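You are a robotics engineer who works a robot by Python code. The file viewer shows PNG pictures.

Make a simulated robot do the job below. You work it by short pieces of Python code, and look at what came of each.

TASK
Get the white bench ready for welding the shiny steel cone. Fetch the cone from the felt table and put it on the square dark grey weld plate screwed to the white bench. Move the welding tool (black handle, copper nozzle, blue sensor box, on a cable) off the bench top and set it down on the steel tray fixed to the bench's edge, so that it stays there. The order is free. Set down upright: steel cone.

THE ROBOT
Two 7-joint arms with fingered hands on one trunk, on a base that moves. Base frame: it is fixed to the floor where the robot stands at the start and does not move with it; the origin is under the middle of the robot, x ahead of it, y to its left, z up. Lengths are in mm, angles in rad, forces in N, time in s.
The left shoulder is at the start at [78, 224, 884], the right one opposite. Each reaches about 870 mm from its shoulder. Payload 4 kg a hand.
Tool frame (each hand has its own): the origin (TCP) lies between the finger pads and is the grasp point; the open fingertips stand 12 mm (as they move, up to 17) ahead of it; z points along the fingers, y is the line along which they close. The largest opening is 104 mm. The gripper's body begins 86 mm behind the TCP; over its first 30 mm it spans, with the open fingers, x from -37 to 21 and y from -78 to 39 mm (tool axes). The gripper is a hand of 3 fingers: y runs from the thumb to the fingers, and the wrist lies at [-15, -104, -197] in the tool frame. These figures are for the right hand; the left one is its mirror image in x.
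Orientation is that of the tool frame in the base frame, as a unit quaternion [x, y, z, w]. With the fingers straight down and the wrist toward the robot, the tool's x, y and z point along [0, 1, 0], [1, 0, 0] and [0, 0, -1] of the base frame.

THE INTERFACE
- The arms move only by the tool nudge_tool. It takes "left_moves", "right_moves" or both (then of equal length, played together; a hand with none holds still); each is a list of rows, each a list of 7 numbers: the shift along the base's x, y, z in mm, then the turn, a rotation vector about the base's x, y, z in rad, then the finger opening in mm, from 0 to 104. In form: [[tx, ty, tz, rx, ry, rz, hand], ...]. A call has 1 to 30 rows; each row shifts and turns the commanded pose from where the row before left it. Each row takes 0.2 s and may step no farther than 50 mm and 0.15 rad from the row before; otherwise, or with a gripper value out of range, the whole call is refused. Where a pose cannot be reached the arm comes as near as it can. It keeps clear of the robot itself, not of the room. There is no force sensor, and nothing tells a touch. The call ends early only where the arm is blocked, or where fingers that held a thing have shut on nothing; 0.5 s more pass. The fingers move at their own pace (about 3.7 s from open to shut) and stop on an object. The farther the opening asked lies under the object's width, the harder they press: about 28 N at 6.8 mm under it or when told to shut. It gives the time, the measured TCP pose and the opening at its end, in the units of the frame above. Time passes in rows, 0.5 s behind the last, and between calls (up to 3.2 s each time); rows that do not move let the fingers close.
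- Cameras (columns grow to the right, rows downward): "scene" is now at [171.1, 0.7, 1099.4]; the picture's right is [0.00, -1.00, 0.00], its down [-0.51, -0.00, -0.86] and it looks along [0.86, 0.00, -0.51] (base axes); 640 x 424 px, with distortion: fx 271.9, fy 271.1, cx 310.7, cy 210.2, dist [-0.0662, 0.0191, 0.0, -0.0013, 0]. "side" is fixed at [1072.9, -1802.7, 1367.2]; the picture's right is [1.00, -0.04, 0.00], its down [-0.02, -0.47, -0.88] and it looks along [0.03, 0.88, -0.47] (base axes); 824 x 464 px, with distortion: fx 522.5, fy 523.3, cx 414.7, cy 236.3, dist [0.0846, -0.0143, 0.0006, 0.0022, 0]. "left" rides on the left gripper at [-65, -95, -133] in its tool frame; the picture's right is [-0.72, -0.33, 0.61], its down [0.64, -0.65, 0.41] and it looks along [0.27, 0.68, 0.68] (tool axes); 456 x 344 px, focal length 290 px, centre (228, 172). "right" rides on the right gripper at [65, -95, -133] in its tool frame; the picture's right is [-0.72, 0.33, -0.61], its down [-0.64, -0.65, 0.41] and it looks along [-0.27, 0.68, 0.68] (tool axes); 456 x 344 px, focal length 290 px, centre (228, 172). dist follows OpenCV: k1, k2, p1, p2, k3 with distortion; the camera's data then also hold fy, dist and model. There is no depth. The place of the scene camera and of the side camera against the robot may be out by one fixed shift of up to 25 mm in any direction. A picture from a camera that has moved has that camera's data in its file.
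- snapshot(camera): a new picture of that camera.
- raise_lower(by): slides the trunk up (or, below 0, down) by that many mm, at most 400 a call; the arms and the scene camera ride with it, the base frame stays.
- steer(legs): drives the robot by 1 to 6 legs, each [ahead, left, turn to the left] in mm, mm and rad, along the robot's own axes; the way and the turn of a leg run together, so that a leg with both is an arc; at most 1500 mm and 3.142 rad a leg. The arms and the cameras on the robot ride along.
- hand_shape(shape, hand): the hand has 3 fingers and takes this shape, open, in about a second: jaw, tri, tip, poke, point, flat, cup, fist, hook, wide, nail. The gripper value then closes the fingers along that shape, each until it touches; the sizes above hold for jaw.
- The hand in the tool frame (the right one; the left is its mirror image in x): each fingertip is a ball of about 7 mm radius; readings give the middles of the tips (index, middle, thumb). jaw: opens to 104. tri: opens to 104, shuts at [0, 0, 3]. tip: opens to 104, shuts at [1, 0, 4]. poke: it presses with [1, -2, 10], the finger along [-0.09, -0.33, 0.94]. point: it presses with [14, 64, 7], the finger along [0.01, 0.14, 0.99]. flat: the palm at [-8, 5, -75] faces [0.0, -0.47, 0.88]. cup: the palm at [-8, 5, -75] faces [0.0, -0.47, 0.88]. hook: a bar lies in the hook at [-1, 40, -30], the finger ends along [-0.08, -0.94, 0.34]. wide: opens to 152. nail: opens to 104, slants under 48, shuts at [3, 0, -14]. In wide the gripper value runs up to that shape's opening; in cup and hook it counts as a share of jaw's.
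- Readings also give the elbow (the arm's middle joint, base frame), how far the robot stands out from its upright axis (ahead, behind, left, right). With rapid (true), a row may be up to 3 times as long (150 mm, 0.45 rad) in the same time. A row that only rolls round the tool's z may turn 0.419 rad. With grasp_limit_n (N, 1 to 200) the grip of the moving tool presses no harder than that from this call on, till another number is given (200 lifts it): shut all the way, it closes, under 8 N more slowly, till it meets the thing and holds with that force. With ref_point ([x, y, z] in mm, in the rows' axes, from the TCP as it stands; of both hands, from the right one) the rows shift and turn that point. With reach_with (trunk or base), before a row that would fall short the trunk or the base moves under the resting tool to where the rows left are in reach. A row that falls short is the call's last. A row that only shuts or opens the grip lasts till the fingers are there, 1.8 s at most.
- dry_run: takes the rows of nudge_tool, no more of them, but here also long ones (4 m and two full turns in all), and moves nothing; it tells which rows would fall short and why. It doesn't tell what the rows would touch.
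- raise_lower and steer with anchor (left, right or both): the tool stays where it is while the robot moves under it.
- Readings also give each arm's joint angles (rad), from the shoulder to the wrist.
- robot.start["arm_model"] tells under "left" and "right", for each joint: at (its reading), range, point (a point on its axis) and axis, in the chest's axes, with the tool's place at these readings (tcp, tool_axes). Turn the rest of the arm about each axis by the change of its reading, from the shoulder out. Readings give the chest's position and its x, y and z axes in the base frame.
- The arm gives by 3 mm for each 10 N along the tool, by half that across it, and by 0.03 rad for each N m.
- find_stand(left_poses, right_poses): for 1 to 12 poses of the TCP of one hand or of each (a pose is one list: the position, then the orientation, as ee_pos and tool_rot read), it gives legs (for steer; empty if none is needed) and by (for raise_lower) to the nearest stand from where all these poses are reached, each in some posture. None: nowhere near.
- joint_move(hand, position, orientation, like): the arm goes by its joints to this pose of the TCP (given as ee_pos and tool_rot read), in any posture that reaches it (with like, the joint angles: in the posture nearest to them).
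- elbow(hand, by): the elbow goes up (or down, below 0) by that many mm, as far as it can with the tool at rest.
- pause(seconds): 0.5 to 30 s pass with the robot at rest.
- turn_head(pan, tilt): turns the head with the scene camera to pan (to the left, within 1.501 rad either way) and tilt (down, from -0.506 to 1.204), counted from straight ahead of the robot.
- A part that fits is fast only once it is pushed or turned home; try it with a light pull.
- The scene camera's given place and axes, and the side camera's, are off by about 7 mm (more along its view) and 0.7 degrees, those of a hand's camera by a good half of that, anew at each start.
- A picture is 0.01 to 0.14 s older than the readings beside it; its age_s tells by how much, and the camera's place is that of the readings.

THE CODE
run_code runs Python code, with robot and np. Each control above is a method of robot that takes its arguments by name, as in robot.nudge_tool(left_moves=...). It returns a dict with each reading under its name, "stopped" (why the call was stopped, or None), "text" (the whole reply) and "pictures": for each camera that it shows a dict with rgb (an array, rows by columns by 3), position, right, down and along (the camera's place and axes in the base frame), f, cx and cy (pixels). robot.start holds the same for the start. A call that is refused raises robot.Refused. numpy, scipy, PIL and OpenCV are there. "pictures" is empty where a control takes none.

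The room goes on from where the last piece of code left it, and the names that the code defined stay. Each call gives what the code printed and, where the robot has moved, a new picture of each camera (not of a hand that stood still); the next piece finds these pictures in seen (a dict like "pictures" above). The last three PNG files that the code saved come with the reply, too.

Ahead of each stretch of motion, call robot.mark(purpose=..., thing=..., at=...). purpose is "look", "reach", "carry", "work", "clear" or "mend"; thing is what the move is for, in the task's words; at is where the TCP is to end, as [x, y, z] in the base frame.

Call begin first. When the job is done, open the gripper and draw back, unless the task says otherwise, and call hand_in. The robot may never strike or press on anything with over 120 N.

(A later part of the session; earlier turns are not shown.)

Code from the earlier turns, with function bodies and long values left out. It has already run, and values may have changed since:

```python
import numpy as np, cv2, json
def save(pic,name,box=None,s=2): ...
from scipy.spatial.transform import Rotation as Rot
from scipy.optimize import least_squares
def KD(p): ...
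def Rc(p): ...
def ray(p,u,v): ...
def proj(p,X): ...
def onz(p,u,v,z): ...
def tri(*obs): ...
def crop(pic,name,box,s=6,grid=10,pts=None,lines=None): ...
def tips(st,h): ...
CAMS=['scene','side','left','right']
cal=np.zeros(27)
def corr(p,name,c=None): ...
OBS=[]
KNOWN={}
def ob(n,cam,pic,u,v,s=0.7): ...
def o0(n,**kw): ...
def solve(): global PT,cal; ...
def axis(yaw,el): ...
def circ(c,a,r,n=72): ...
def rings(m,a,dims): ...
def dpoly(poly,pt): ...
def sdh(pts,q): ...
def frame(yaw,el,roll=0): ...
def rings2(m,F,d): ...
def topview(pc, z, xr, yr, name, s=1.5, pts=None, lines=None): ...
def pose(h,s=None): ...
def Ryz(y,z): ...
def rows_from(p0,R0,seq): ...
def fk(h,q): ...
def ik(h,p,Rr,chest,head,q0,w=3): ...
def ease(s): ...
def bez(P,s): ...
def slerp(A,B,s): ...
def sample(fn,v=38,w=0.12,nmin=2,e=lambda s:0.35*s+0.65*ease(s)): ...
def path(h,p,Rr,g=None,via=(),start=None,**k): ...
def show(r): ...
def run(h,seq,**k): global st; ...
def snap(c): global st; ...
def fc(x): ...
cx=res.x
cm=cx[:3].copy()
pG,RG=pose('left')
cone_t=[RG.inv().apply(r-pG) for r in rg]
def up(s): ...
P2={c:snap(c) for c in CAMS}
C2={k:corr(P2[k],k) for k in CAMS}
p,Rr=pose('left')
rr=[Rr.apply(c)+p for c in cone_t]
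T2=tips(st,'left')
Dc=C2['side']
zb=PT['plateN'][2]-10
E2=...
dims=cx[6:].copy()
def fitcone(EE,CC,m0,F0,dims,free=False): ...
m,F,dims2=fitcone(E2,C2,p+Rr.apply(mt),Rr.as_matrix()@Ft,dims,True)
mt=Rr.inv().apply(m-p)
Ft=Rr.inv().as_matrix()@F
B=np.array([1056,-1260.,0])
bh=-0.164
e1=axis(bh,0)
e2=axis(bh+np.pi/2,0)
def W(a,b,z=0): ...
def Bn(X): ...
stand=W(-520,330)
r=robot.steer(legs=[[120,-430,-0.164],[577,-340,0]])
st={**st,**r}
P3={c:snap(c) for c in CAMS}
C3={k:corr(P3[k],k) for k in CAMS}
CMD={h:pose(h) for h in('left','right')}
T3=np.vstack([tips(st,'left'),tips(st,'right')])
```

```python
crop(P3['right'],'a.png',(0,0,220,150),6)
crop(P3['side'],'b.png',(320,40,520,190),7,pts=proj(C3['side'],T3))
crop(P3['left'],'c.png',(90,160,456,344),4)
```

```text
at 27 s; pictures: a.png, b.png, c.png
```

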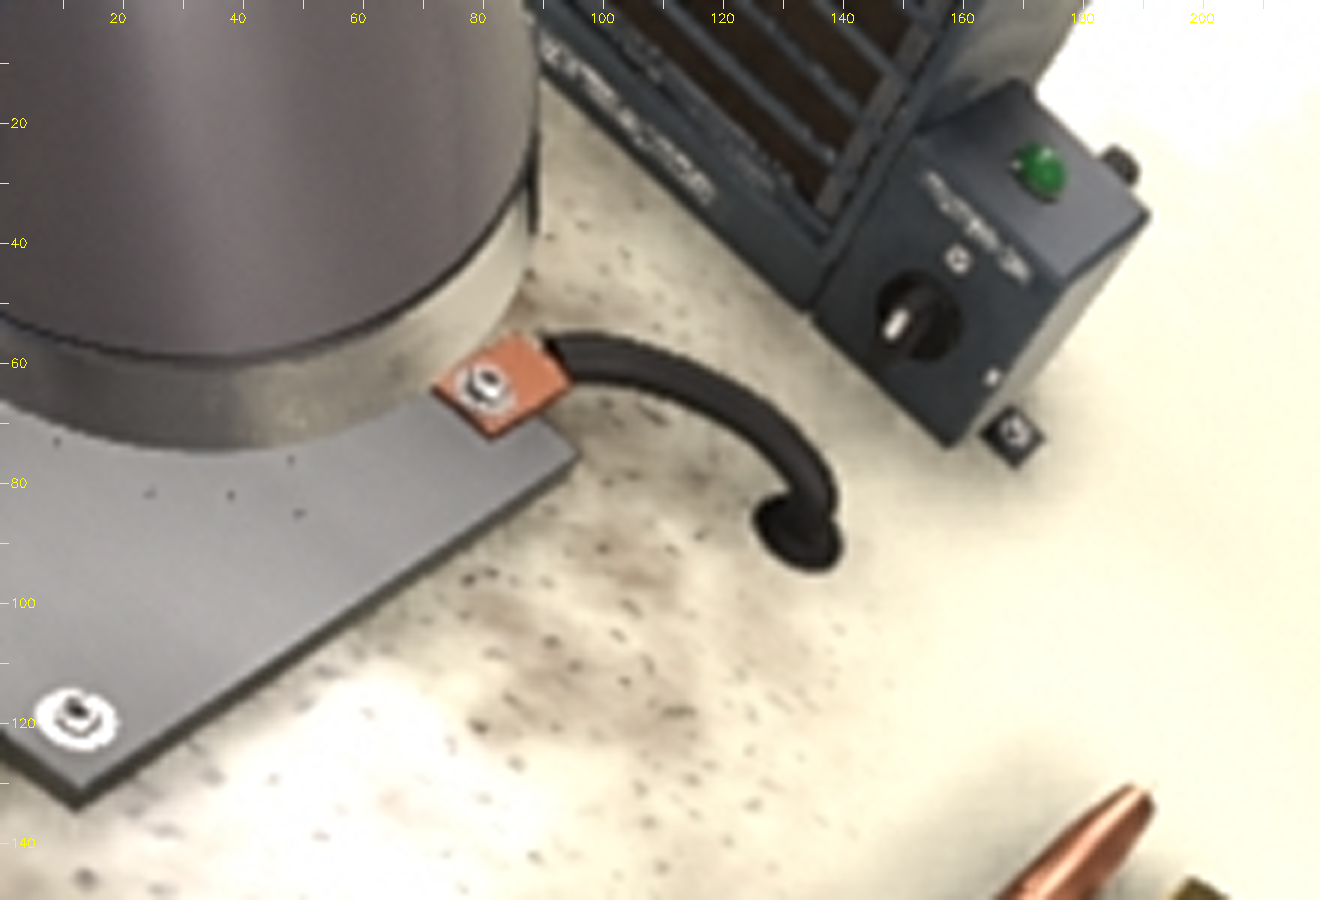

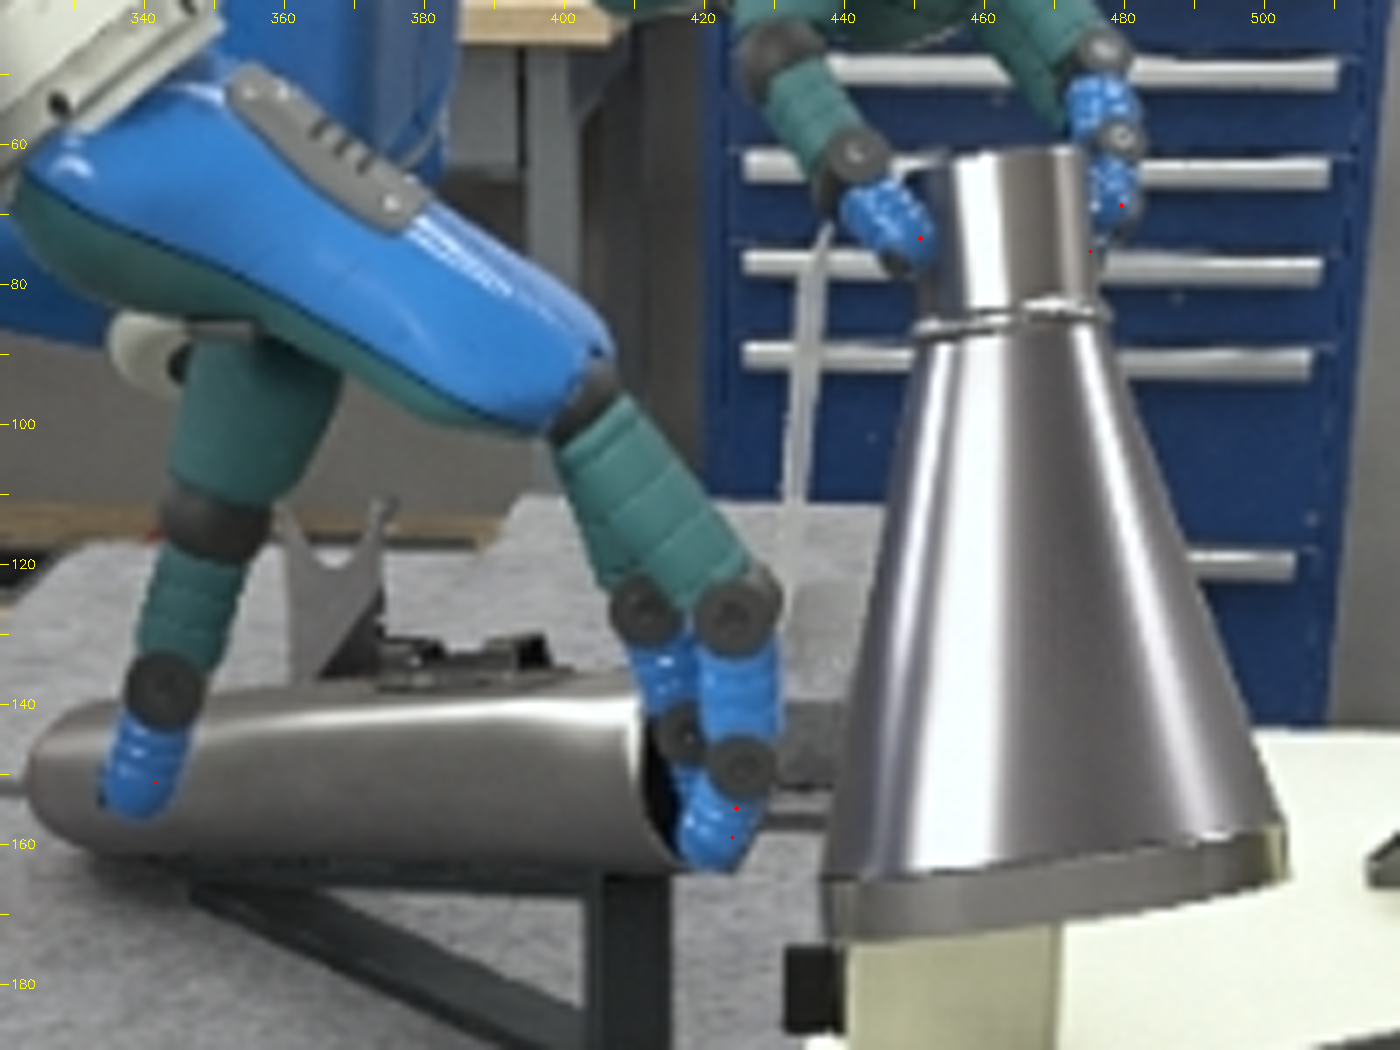

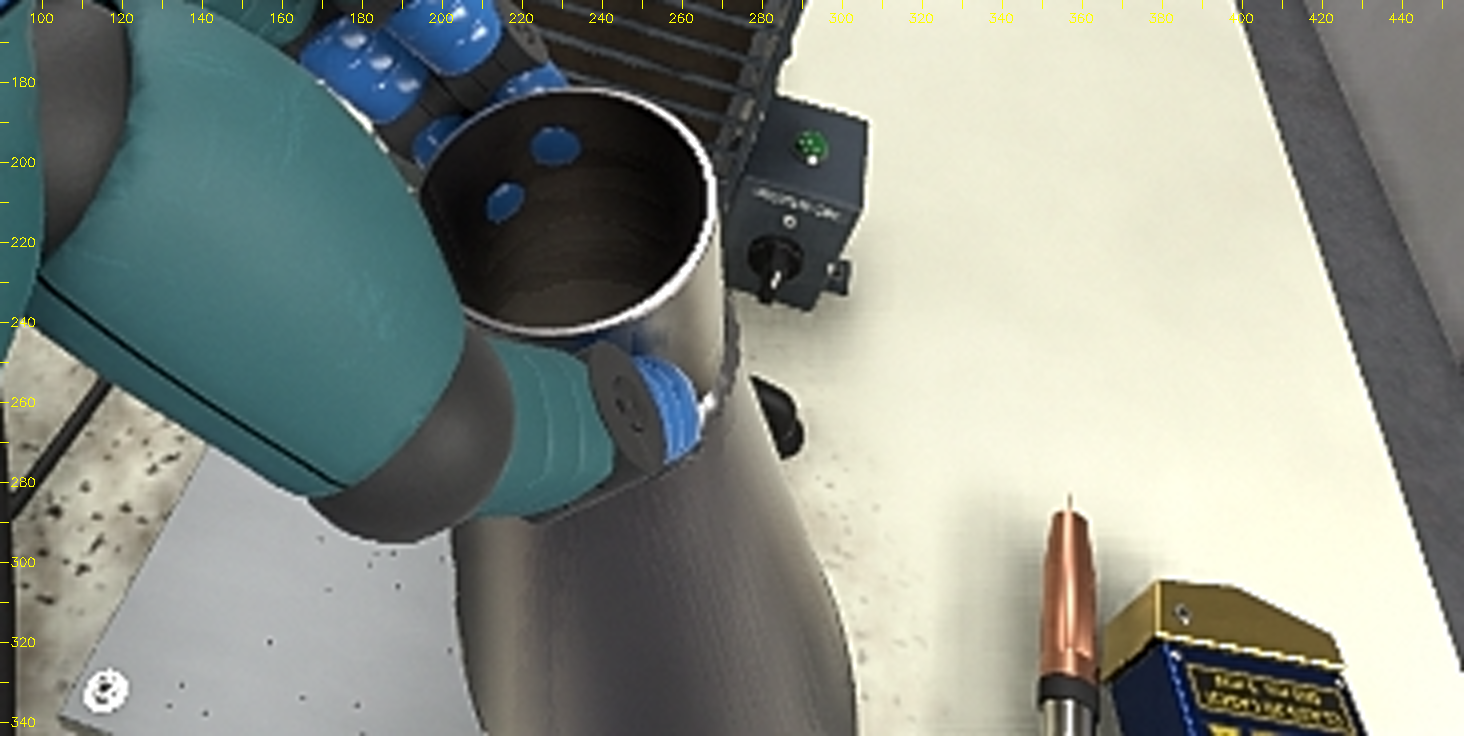

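```python
def o3(n,**kw):
    for c,x in kw.items(): ob(n,c,P3[c],*x)
o3('boltR',scene=(286.7,322),right=(12.6,119.3),side=(463.7,248))
o3('boltL',scene=(220,320.3),left=(115.7,332),side=(467.6,212.4))
o3('plFR',scene=(291.2,326.7),right=(13.4,131),side=(458,252))
o3('plFL',scene=(214.5,325.2),left=(104.6,338.3),side=(462.7,211,1))
o3('plBR',right=(96,75.5),side=(547,257.2))
o3('lamp3',scene=(306.7,226.7),right=(172.7,27.8),left=(292,196),side=(643.7,233))
o3('lug',scene=(318,247.7),right=(168.5,71.7),left=(298.5,227.8),side=(641,287.3))
o3('scr1',scene=(412.3,342.3),right=(171,277.6),side=(422.8,351.7))
o3('scr2',scene=(427,320),right=(214.2,262.7),side=(463.8,384.3))
o3('bR',scene=(452,360.3),side=(384,389.5))
o3('bxRL',scene=(377.2,295.7),right=(180.3,188.9),side=(495.6,303.2))
o3('bxRR',scene=(398.7,291.7),right=(211.2,206.2),side=(504.6,327.9))
o3('bxFL',right=(193.1,157),left=(383.3,323.3),side=(541.5,302.7))
o3('bxFR',right=(222,177),side=(553.3,329.4))
o3('gold',scene=(368,271),right=(198.7,151.7),left=(385.3,312.4),side=(553.6,304.8))
o3('noz',scene=(355,266.3,1),right=(190,132.3,1),left=(356.5,288,1),side=(578.7,308.7,1))
o3('brk1',scene=(356.3,335,1),right=(102.7,217.2,1),side=(435,288,1))
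o3('brk2',scene=(357.6,329.5,1),right=(112.6,210.7,1),side=(443.7,290.4,1))
o3('brk3',scene=(363.3,310,1),right=(145.8,192,1),side=(476,299.7,1))
o3('trb2',scene=(364.5,367.3,1),right=(75.7,266.3,1),side=(400.3,314,1))
o3('trb3',scene=(434.3,367.8,1),side=(383,378,1))
for i,n in enumerate(['Li3','Lm3','Lt3','Ri3','Rm3','Rt3']): KNOWN[n]=(T3[i],np.ones(3)*1.0)
o3('Rt3',scene=(418,314,1.2),side=(339.3,151.3,1))
o3('Rm3',side=(421.4,159,1),right=(252.5,180.5,1.5))
o3('Lt3',side=(448.8,73.3,1),scene=(260.5,221.5,1.5))
OBSall=list(OBS)
OBS=[o for o in OBSall if any(o[2] is P3[c] for c in CAMS) or (o[1] in('left','right') and o[0][:2] in('Li','Lm','Ri','Rm','Rt','Lt'))]
cal_old=cal.copy();solve()
for k,v in PT.items(): print(k,v,Bn(v))
C3={k:corr(P3[k],k) for k in CAMS}
```

```text
shift [ 8.356  3.001 16.557]
scene [ 1.65   0.265 -2.212] [-0.185 -0.153 -0.226]
side [ 1.839 -1.646  2.622] [ 0.033 -0.257 -0.049]
left [-0.082  1.757 -3.494] [-0.261  0.221 -0.158]
right [ 2.194 -3.321 -2.738] [0.062 0.137 0.555]
Li [539.219 303.901 755.754] [-765.178 1458.544  755.754]
Li1 [706.674   2.085 638.064] [-550.694 1188.117  638.064]
Lm [540.962 320.98  755.018] [-766.247 1475.678  755.018]
Lm1 [715.829   8.825 650.547] [-542.763 1196.261  650.547]
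Lt [421.09  310.325 757.482] [-882.771 1445.596  757.482]
Lt3 [1173.804 -862.425 1208.23 ] [  51.313  411.474 1208.23 ]
Ri [ 544.508 -141.829  793.14 ] [-687.188 1019.658  793.14 ]
Rm [ 545.348 -158.882  792.848] [-683.575 1002.971  792.848]
Rm3 [ 1115.644 -1106.212  1140.315] [  33.736  161.462 1140.315]
Rt [ 426.442 -147.501  795.237] [-802.744  994.787  795.237]
Rt3 [  999.971 -1077.013  1143.329] [ -85.153  171.384 1143.329]
bR [ 1059.042 -1257.414   864.031] [  2.579   3.048 864.031]
boltL [1239.455 -727.954  878.824] [ 94.128 554.859 878.824]
boltR [1210.762 -894.178  879.374] [ 92.959 386.18  879.374]
brk1 [ 1142.366 -1052.753   891.04 ] [ 51.371 218.567 891.04 ]
brk2 [ 1156.776 -1060.062   890.806] [ 66.781 213.708 890.806]
brk3 [ 1207.546 -1089.994   891.924] [121.757 192.467 891.924]
bxFL [ 1301.88  -1131.393   912.736] [221.584 167.026 912.736]
bxFR [ 1301.427 -1197.927   913.298] [232.    101.31  913.298]
bxRL [ 1230.417 -1132.109   913.731] [151.196 154.651 913.731]
bxRR [ 1232.888 -1193.303   913.93 ] [163.625  94.682 913.93 ]
gold [ 1318.883 -1138.424   914.222] [239.506 162.864 914.222]
lamp3 [1510.581 -986.408  954.534] [403.813 344.138 954.534]
lug [ 1506.17  -1026.458   868.113] [406.001 303.906 868.113]
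noz [ 1368.785 -1115.326   890.006] [284.968 193.8   890.006]
plBR [1366.476 -930.383  875.828] [252.495 375.885 875.828]
plFL [1229.946 -715.309  875.96 ] [ 82.682 565.781 875.96 ]
plFR [1198.362 -903.657  875.871] [ 82.273 374.804 875.871]
scr1 [ 1115.852 -1185.838   867.186] [ 46.94   82.939 867.186]
scr2 [ 1168.942 -1253.533   866.297] [110.371  24.82  866.297]
trb2 [ 1084.864 -1059.733   845.104] [ -4.22  202.293 845.104]
trb3 [ 1056.898 -1217.15    847.401] [ -6.11   42.422 847.401]
at 27 s; pictures: none, as the robot has not moved
```

```python
MB=np.stack([e1,e2,[0,0,1.]],1)
def inB(pc):
    q=dict(pc);q['position']=Bn(pc['position'])
    for k in('right','down','along'): q[k]=MB.T@pc[k]
    return q
B3={k:inB(C3[k]) for k in CAMS}
topview(B3['scene'],890,(-160,320),(20,400),'a.png',2.6)
topview(B3['right'],890,(-160,320),(20,400),'b.png',2.6)
s_,d_=B3['scene'],B3['side']
print('rim end',tri((s_,470,370.7),(d_,373.5,440.3)))
for z in (805,810,815):
    print(z,'floor L',onz(s_,277,373,z),onz(s_,272,423,z),onz(d_,325,262,z),onz(d_,376,265,z),'floor back',onz(s_,460,373.3,z))
for z in (820,825):print(z,onz(d_,324,257.5,z),onz(d_,225.5,426,z),onz(d_,373.5,440.3,z))
print('bar',onz(s_,232.5,283,876),onz(d_,529,241,876),onz(d_,536.5,241,876),'lug',onz(B3['right'],72,64.5,879))
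print('button',tri((s_,325.5,337.3),(B3['right'],50,186)))
print('label',tri((s_,339.7,361.7),(B3['right'],28.7,239),(d_,395.7,262.7)),tri((s_,343.5,349.5),(B3['right'],56.7,222.5),(d_,410.3,267)))
print('tie',tri((s_,371,345),(B3['right'],107.5,247),(d_,411,289)))
```

```text
rim end (array([ -2.564, -49.303, 826.717]), [0.1, 0.1])
805 floor L [  4.517 405.402 805.   ] [-99.72  404.026 805.   ] [-205.673  420.124  805.   ] [-93.48  421.539 805.   ] floor back [  3.069 -34.424 805.   ]
810 floor L [  1.944 404.777 810.   ] [-101.504  403.411  810.   ] [-202.908  411.962  810.   ] [-91.684 413.364 810.   ] floor back [  0.508 -31.722 810.   ]
815 floor L [ -0.629 404.152 815.   ] [-103.289  402.796  815.   ] [-200.143  403.799  815.   ] [-89.888 405.19  815.   ] floor back [ -2.054 -29.02  815.   ]
820 [-204.795  413.74   820.   ] [-208.206  -43.491  820.   ] [ -4.07  -43.638 820.   ]
825 [-201.964  405.418  825.   ] [-205.345  -47.76   825.   ] [ -3.019 -47.906 825.   ]
bar [225.17  556.422 876.   ] [223.053 438.795 876.   ] [238.044 440.728 876.   ] lug [232.726 408.512 879.   ]
button (array([ 43.37 , 291.812, 893.028]), [0.3, 0.3])
label (array([-23.317, 264.733, 908.244]), [0.3, 0.1, 0.2]) (array([  5.247, 254.802, 907.775]), [1.2, 1.9, 0.7])
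tie (array([ 16.146, 191.466, 905.001]), [0.6, 1.5, 1.9])
at 27 s; pictures: a.png, b.png
```

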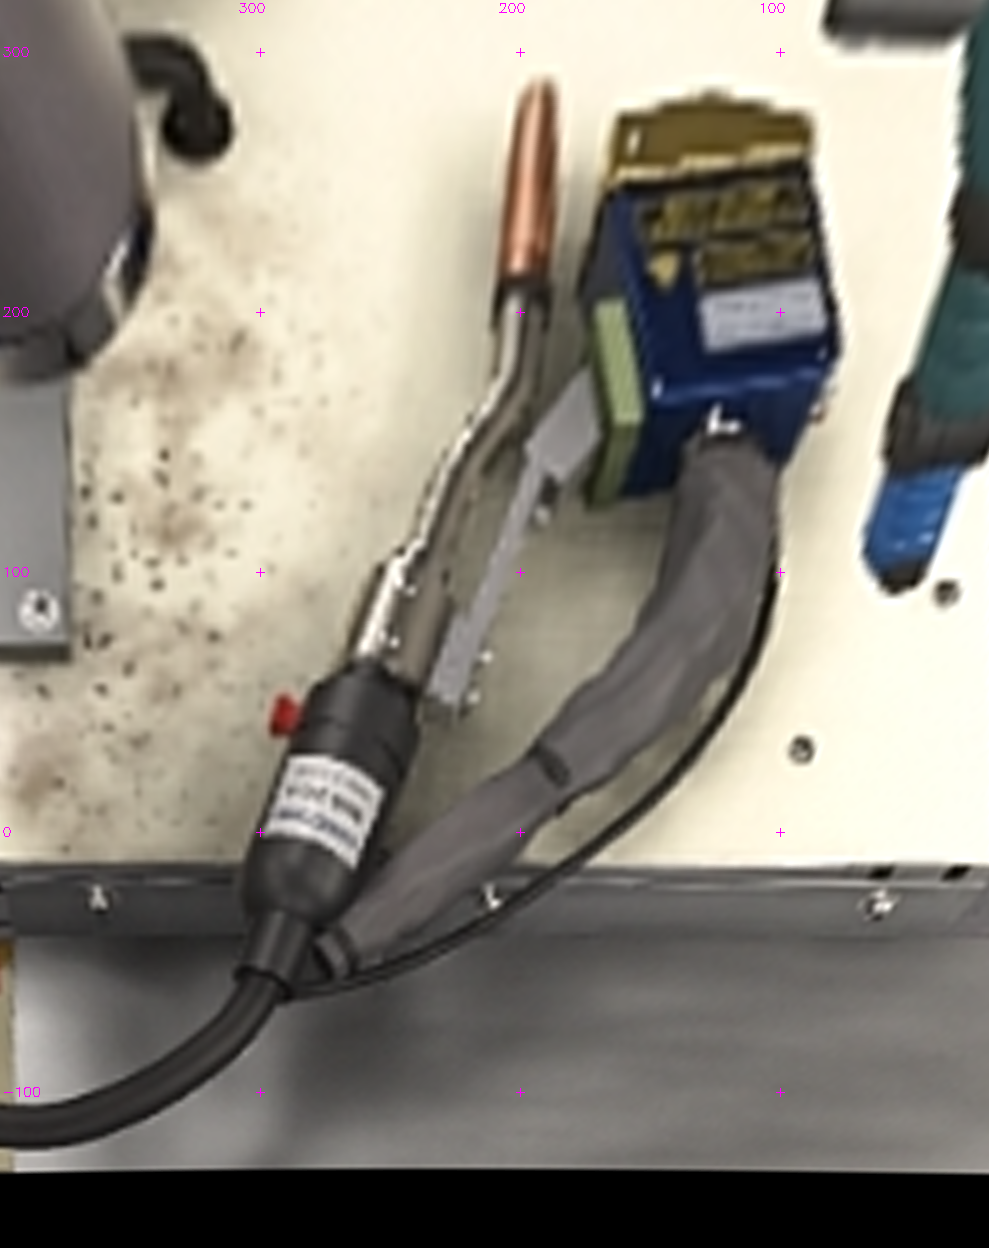

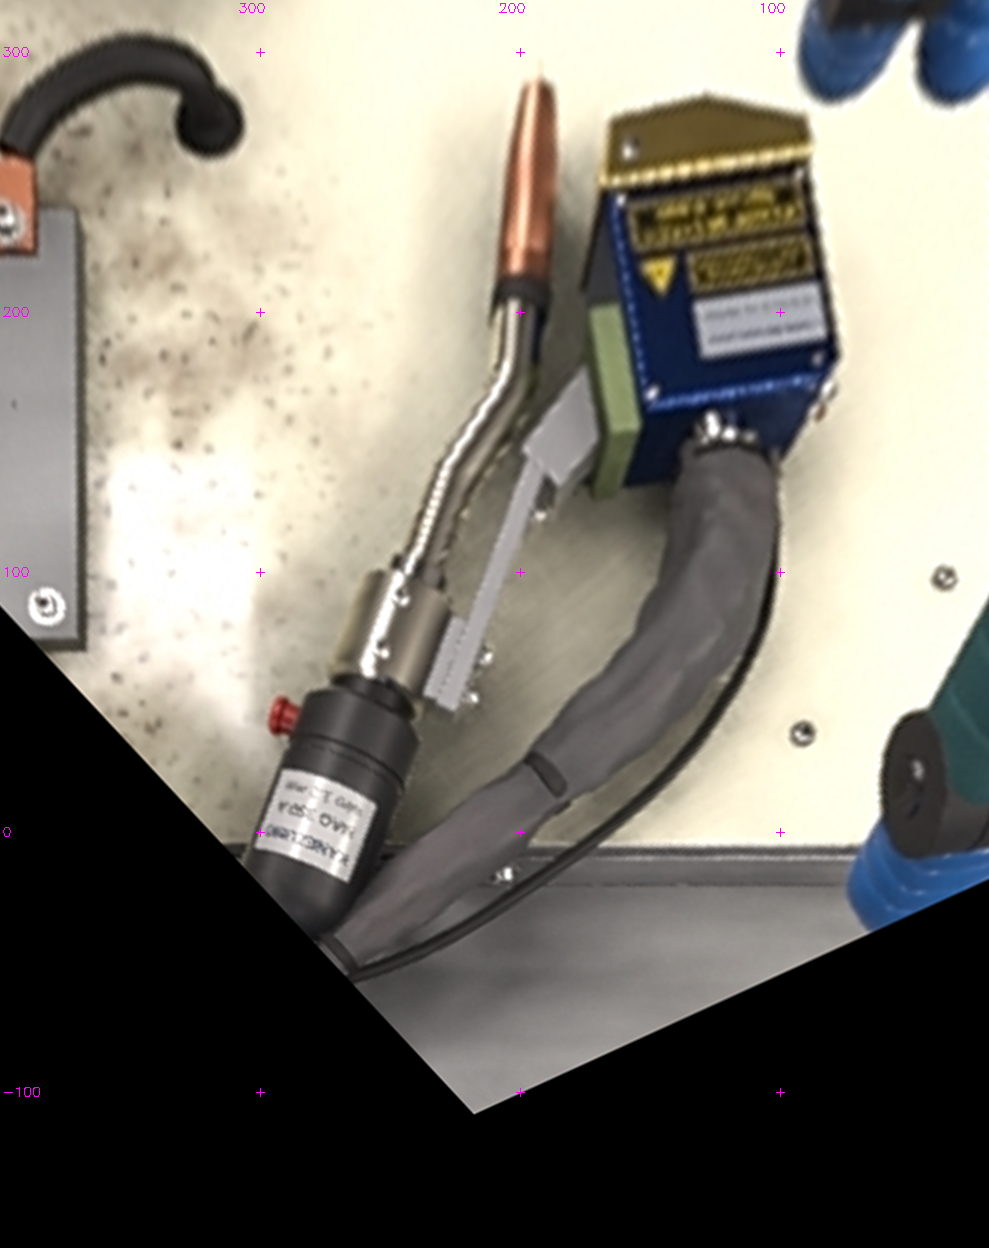

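```python
E3={('left',(0,)):[(232,180.8),(255,186.3),(269.2,210),(258,235),(228,243.5),(206,238),(194,208)],
('left',(1,2,3)):[(203,300),(205.5,328),(210,342),(304,336),(299,310),(285,275)],
('scene',(0,)):[(253,200),(262,205)],
('scene',(1,)):[(270.5,223),(261,231.7),(252,233.7)],
('scene',(1,2,3)):[(251,246),(257.3,269),(264,284),(276,293.3),(286,295),(300,289),(306.5,277),(303,265),(284.5,239.5)],
('right',(3,)):[(1,67),(18,73),(35,74.7),(55,71.5),(72,63),(85,49)],
('right',(2,)):[(1,52),(35,59.3),(65,53),(84,35)],
('right',(1,2,3)):[(89.5,25),(87.5,2)],
('side',(1,2,3)):[(448.3,105),(442.7,133),(436.8,165),(440,174.3),(460,173),(485,169),(503.7,165),(502.5,156),(492,124),(481.5,97)],
('side',(0,1)):[(456,61.3),(472,60.2)]}
p,Rr=pose('left')
m,F,dims3=fitcone(E3,C3,p+Rr.apply(mt),Rr.as_matrix()@Ft,dims2,True)
mt=Rr.inv().apply(m-p);Ft=Rr.inv().as_matrix()@F;print(Bn(m),MB.T@F,dims3,mt,Ft)
rr=rings2(m,F,dims3)
crop(P3['side'],'a.png',(420,40,520,190),6,lines=[proj(C3['side'],r) for r in rr])
# placing pose
def Rplace(yaw):
    a=np.array([0,0,-1.]);u=-axis(bh+yaw,0);return Rot.from_matrix(np.stack([a,u,np.cross(a,u)],1)@Ft.T)
Rp=Rplace(np.radians(55));foot_t=mt+Ft[:,0]*dims3[3]
pp=W(156,470,876)-Rp.apply(foot_t);print(Bn(pp),np.degrees((Rp*Rr.inv()).magnitude()))
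chest=np.array(st['chest position']);hd=st['robot x, y, heading'][2]
q,e,pts=ik('left',pp,Rp,chest,hd,np.array(st['left_joint angles']));print(q,e,Bn(pts[[1,3,5]]))
seq=path('left',pp+[0,0,22],Rp,0,via=[pp+[0,0,130]],v=30,w=0.07)
print(len(seq),robot.dry_run(left_moves=rows_from(*CMD['left'],seq+[(pp,Rp,0)]))['text'])
```

```text
fit 0.5157521931166773 [-0.225  0.511 -1.578 -1.949  0.862  3.478 -0.01  -0.528  1.907  1.01   1.28   1.138]
[  71.218  432.969 1221.959] [[ 0.149 -0.811 -0.565]
 [-0.244 -0.584  0.774]
 [-0.958  0.023 -0.285]] [ 22.55   39.949 168.679 185.286  66.012  46.245  -0.   ] [ -6.436  -0.315 -10.761] [[ 0.547 -0.041  0.836]
 [-0.019 -0.999 -0.037]
 [ 0.837  0.004 -0.547]]
[ 156.733  470.139 1048.766] 25.24855621380698
[ 0.886  0.746 -0.721  1.849  0.376 -1.617  1.995] 0.0322169415306061 [[-427.898  541.259 1239.441]
 [-183.933  707.872 1112.853]
 [  -4.263  457.241 1203.53 ]]
9 every row is in reach
left fingertips at the last pose, as now bent (base frame): [[1308.0, -807.0, 1049.0], [1298.0, -798.0, 1040.0], [1266.0, -841.0, 1046.0]]
at 27 s; pictures: scene, side, a.png
```

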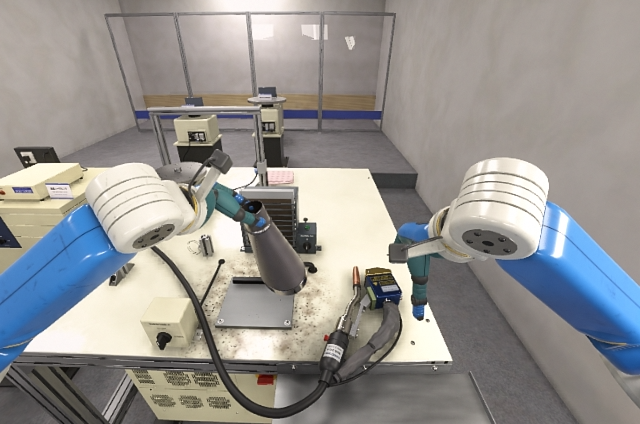

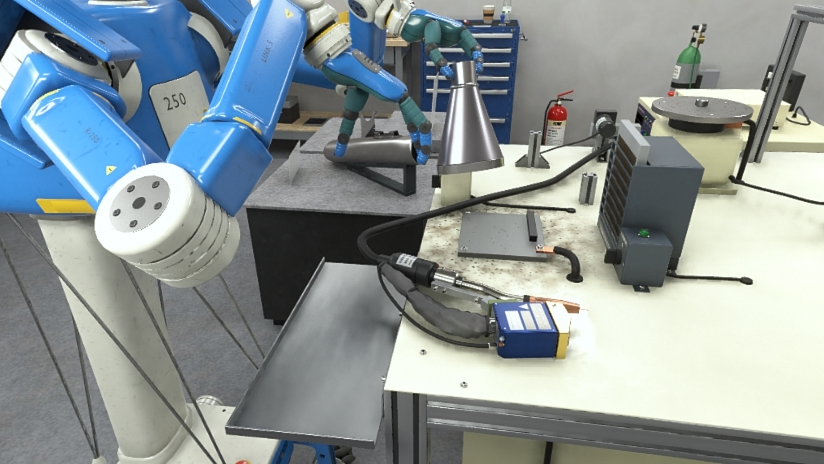

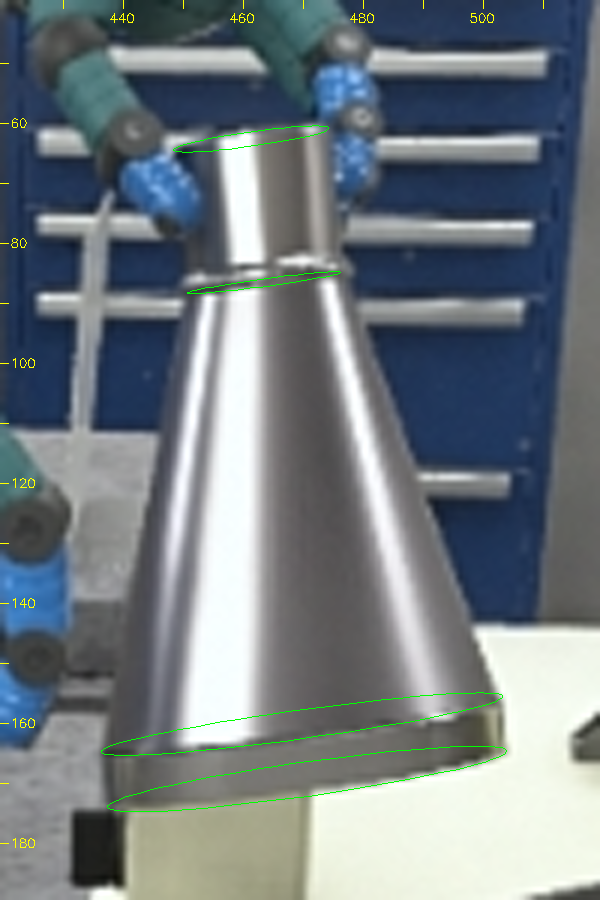

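```python
robot.mark(purpose='carry',thing='steel cone',at=list(map(float,pp)))
seq=path('left',pp+[0,0,18],Rp,0,via=[pp+[0,0,130]],v=30,w=0.07)
r=run('left',seq)
P4={c:snap(c) for c in CAMS};C4={k:corr(P4[k],k) for k in CAMS}
p,Rr=pose('left');rr=rings2(p+Rr.apply(mt),Rr.as_matrix()@Ft,dims3)
tg=rr[3].copy();tg[:,2]=876
crop(P4['side'],'a.png',(440,110,570,270),6,lines=[proj(C4['side'],x) for x in rr+[tg]])
crop(P4['scene'],'b.png',(190,220,320,340),7,lines=[proj(C4['scene'],x) for x in [rr[3],tg]])
crop(P4['right'],'c.png',(0,0,150,140),6,lines=[proj(C4['right'],x) for x in [rr[3],tg]])
```

```text
left rows 9 err [-2.688  0.258  0.834] [-0.233  0.187 -0.121]
stopped None t 29.7
  left_ee_pos [1284.7, -821.5, 1067.6]
  left_tool_rot [0.381, 0.879, -0.107, 0.265]
  left_grip_width 33.0
  left_fingertips [[-5.4, 26.5, 4.1], [12.0, 25.6, 3.4], [1.2, -28.1, 2.9]]
  left_joint angles [0.913, 0.752, -0.695, 1.871, 0.403, -1.658, 1.981]
  left_elbow [988.9, -531.9, 1121.0]
  right_ee_pos [1058.4, -1086.5, 1145.5]
  right_tool_rot [0.76, 0.65, -0.002, -0.002]
  right_grip_width 103.6
  right_fingertips [[6.1, 58.1, 3.9], [-11.0, 59.1, 4.1], [0.3, -59.8, 1.9]]
  right_joint angles [0.944, 0.859, -0.393, 2.3, 0.967, -2.014, 1.098]
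  right_elbow [858.1, -1324.4, 1152.7]
  left joints allow a turn about the tool's z of [1.571, -1.222]
  robot x, y, heading [601.9, -858.8, -0.159]
  chest position [604.1, -862.0, 1231.2]
  head pan, tilt [0.002, 0.536]
at 30 s; pictures: scene, left, side, a.png, b.png, c.png
```

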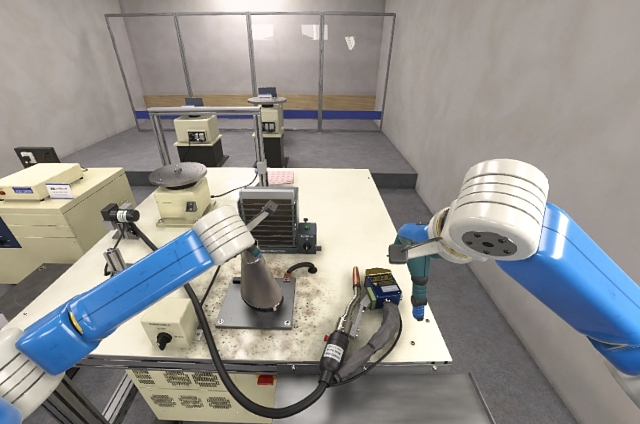

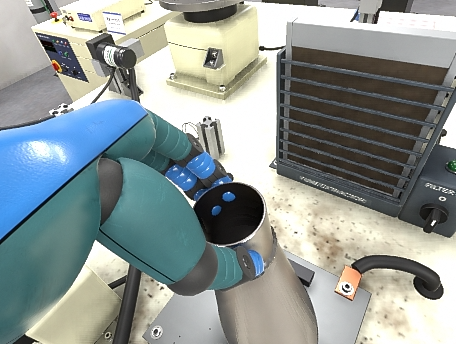

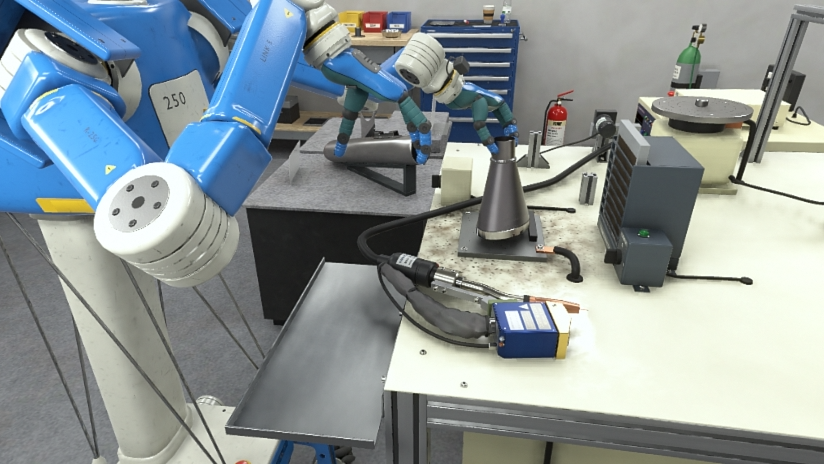

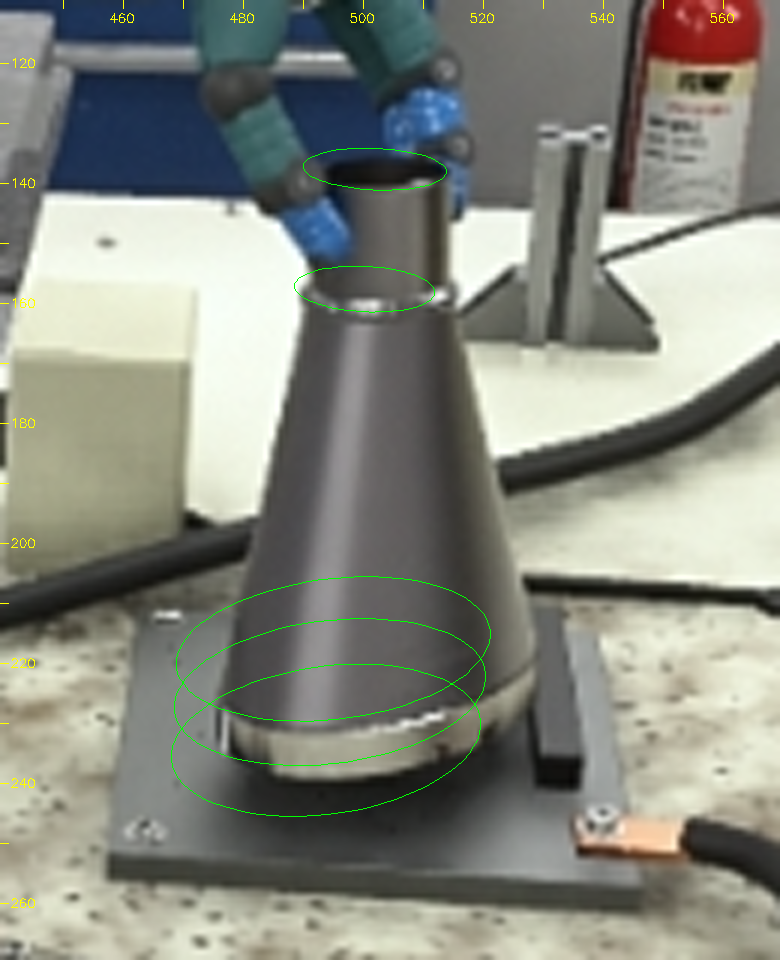

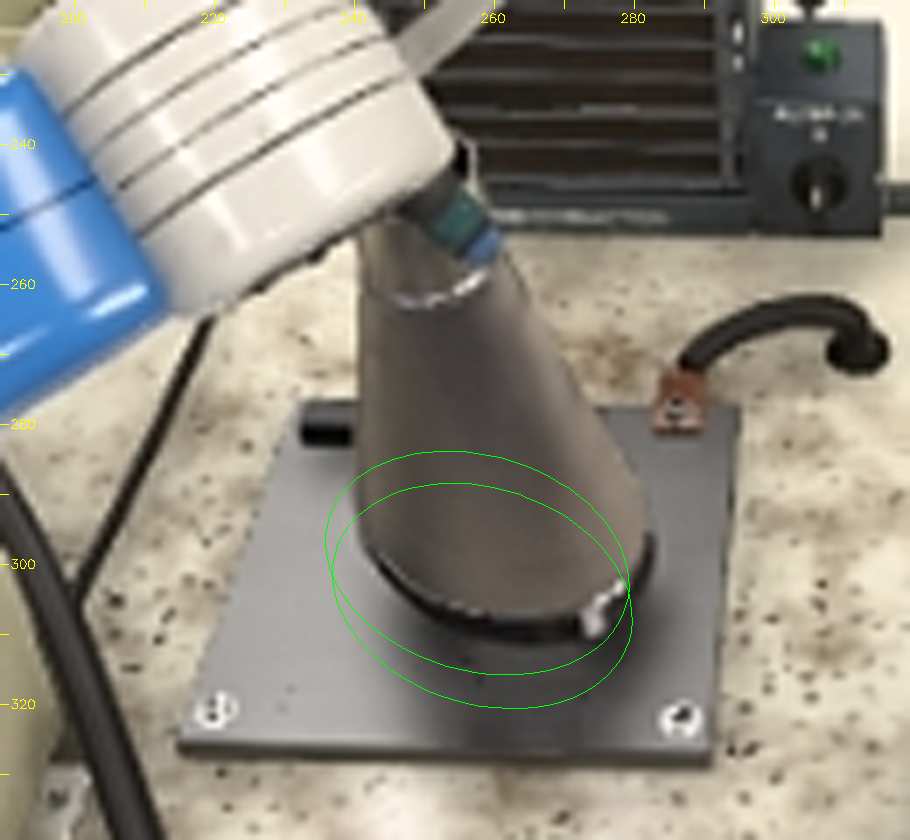

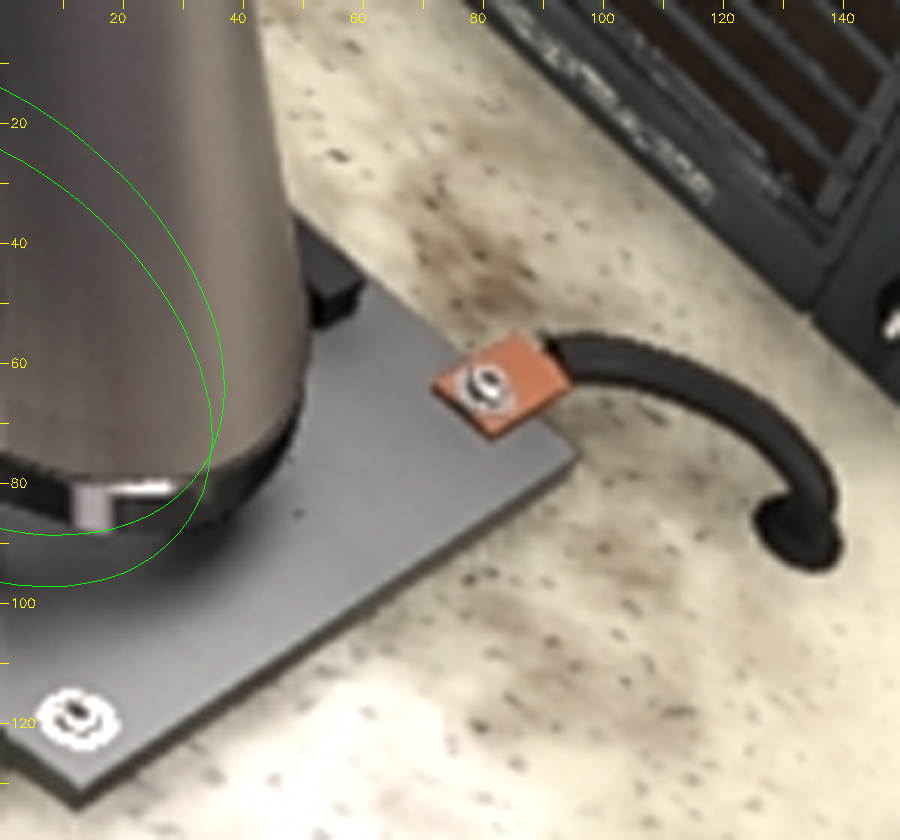

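```python
E4={('scene',(1,)):[(241.5,260.5),(250,262.8),(258,259)],
('scene',(1,2,3)):[(240.5,275),(240.4,294),(245,302.5),(254,308.7),(265,311),(276,309.5),(283,298),(281,288),(271,271)],
('right',(3,)):[(1,82),(14,87.7),(28,88.3),(41,82),(48,72)],
('right',(2,)):[(1,74.3),(18,79.5),(35,78),(47,68)],
('right',(1,2,3)):[(51.5,55),(46.5,20),(43.5,2)],
('side',(1,2,3)):[(486,180),(480.7,205),(476,229),(480,235.5),(495,239.5),(512,237.3),(528,227),(528.3,215),(522,185)],
('side',(2,)):[(495,231),(512,228.7)],
('side',(0,)):[(503,141.7),(514.3,138.5),(503,135.5)],('side',(1,)):[(500,161),(513.5,159)]}
m,F,_=fitcone(E4,C4,p+Rr.apply(mt),Rr.as_matrix()@Ft,dims3,False)
mt4=Rr.inv().apply(m-p);Ft4=Rr.inv().as_matrix()@F
rr=rings2(m,F,dims3);print(Bn(m),MB.T@F,'foot',Bn(m+F[:,0]*dims3[3]),rr[3][:,2].min(),rr[3][:,2].max(),mt4,Ft4[:,0])
crop(P4['left'],'a.png',(140,140,380,344),4,lines=[proj(C4['left'],x) for x in rr],pts=proj(C4['left'],[PT['boltL'],PT['plBR'],PT['plFL']]))
```

```text
fit 0.44937285806443034 [ 3.448  2.382 -2.05  -7.116 -6.386 -2.374  0.     0.     0.     0.     0.     0.   ]
[ 156.351  472.787 1078.073] [[ 0.071 -0.595 -0.8  ]
 [-0.065 -0.804  0.592]
 [-0.995  0.01  -0.096]] foot [169.528 460.735 893.649] 889.1687383427025 898.1289652620737 [-5.814  3.798 -8.649] [ 0.465 -0.023  0.885]
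at 30 s; pictures: a.png
```

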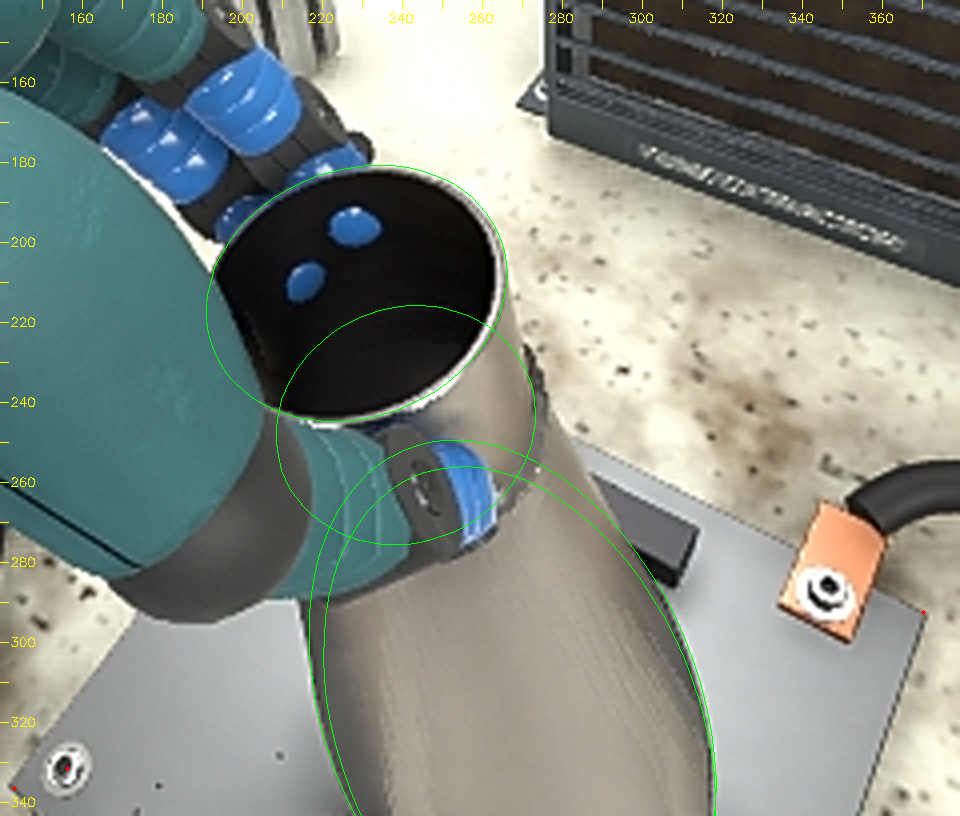

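```python
rv=np.cross(F[:,0],[0,0,-1.])*1.25
p0,R0=CMD['left']
seq=[]
for s,dz in ((.35,1.5),(.75,4),(1,7.5),(1,11.5),(1,15),(1,17.5)):
    seq.append((p0+s*(-3*e1-0.5*e2)-[0,0,dz],Rot.from_rotvec(rv*s)*R0,0))
robot.mark(purpose='carry',thing='steel cone',at=list(map(float,seq[-1][0])))
r=run('left',seq)
P5={c:snap(c) for c in CAMS};C5={k:corr(P5[k],k) for k in CAMS}
p,Rr=pose('left');rr=rings2(p+Rr.apply(mt4),Rr.as_matrix()@Ft4,dims3);print(rr[3][:,2].min(),rr[3][:,2].max())
tg=rr[3].copy();tg[:,2]=876
crop(P5['side'],'a.png',(440,110,570,270),6,lines=[proj(C5['side'],x) for x in [rr[0],tg]])
crop(P5['scene'],'b.png',(190,220,320,340),7,lines=[proj(C5['scene'],x) for x in [tg]])
crop(P5['right'],'c.png',(0,0,150,140),6,lines=[proj(C5['right'],x) for x in [tg]])
```

```text
left rows 6 err [-3.446  1.162  4.834] [ 0.177 -0.139 -0.097]
stopped None t 31.2
  left_ee_pos [1280.9, -820.6, 1054.1]
  left_tool_rot [0.39, 0.892, -0.075, 0.215]
  left_grip_width 33.0
  left_fingertips [[-5.4, 26.5, 4.1], [12.0, 25.6, 3.4], [0.0, -27.6, 3.1]]
  left_joint angles [0.955, 0.721, -0.74, 1.813, 0.421, -1.728, 1.923]
  left_elbow [1000.6, -544.3, 1126.5]
  right_ee_pos [1057.3, -1084.3, 1145.9]
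  right_tool_rot [0.76, 0.65, -0.001, -0.002]
  right_grip_width 103.6
  right_fingertips [[6.1, 58.1, 3.9], [-11.0, 59.1, 4.1], [0.3, -59.8, 1.9]]
  right_joint angles [0.944, 0.859, -0.393, 2.3, 0.967, -2.012, 1.098]
  right_elbow [858.1, -1324.4, 1152.7]
  left joints allow a turn about the tool's z of [1.571, -1.222]
  robot x, y, heading [601.9, -858.9, -0.159]
  chest position [602.7, -861.8, 1232.1]
  head pan, tilt [0.002, 0.536]
877.9450627105609 880.7275742438112
at 31 s; pictures: scene, left, side, a.png, b.png, c.png
```

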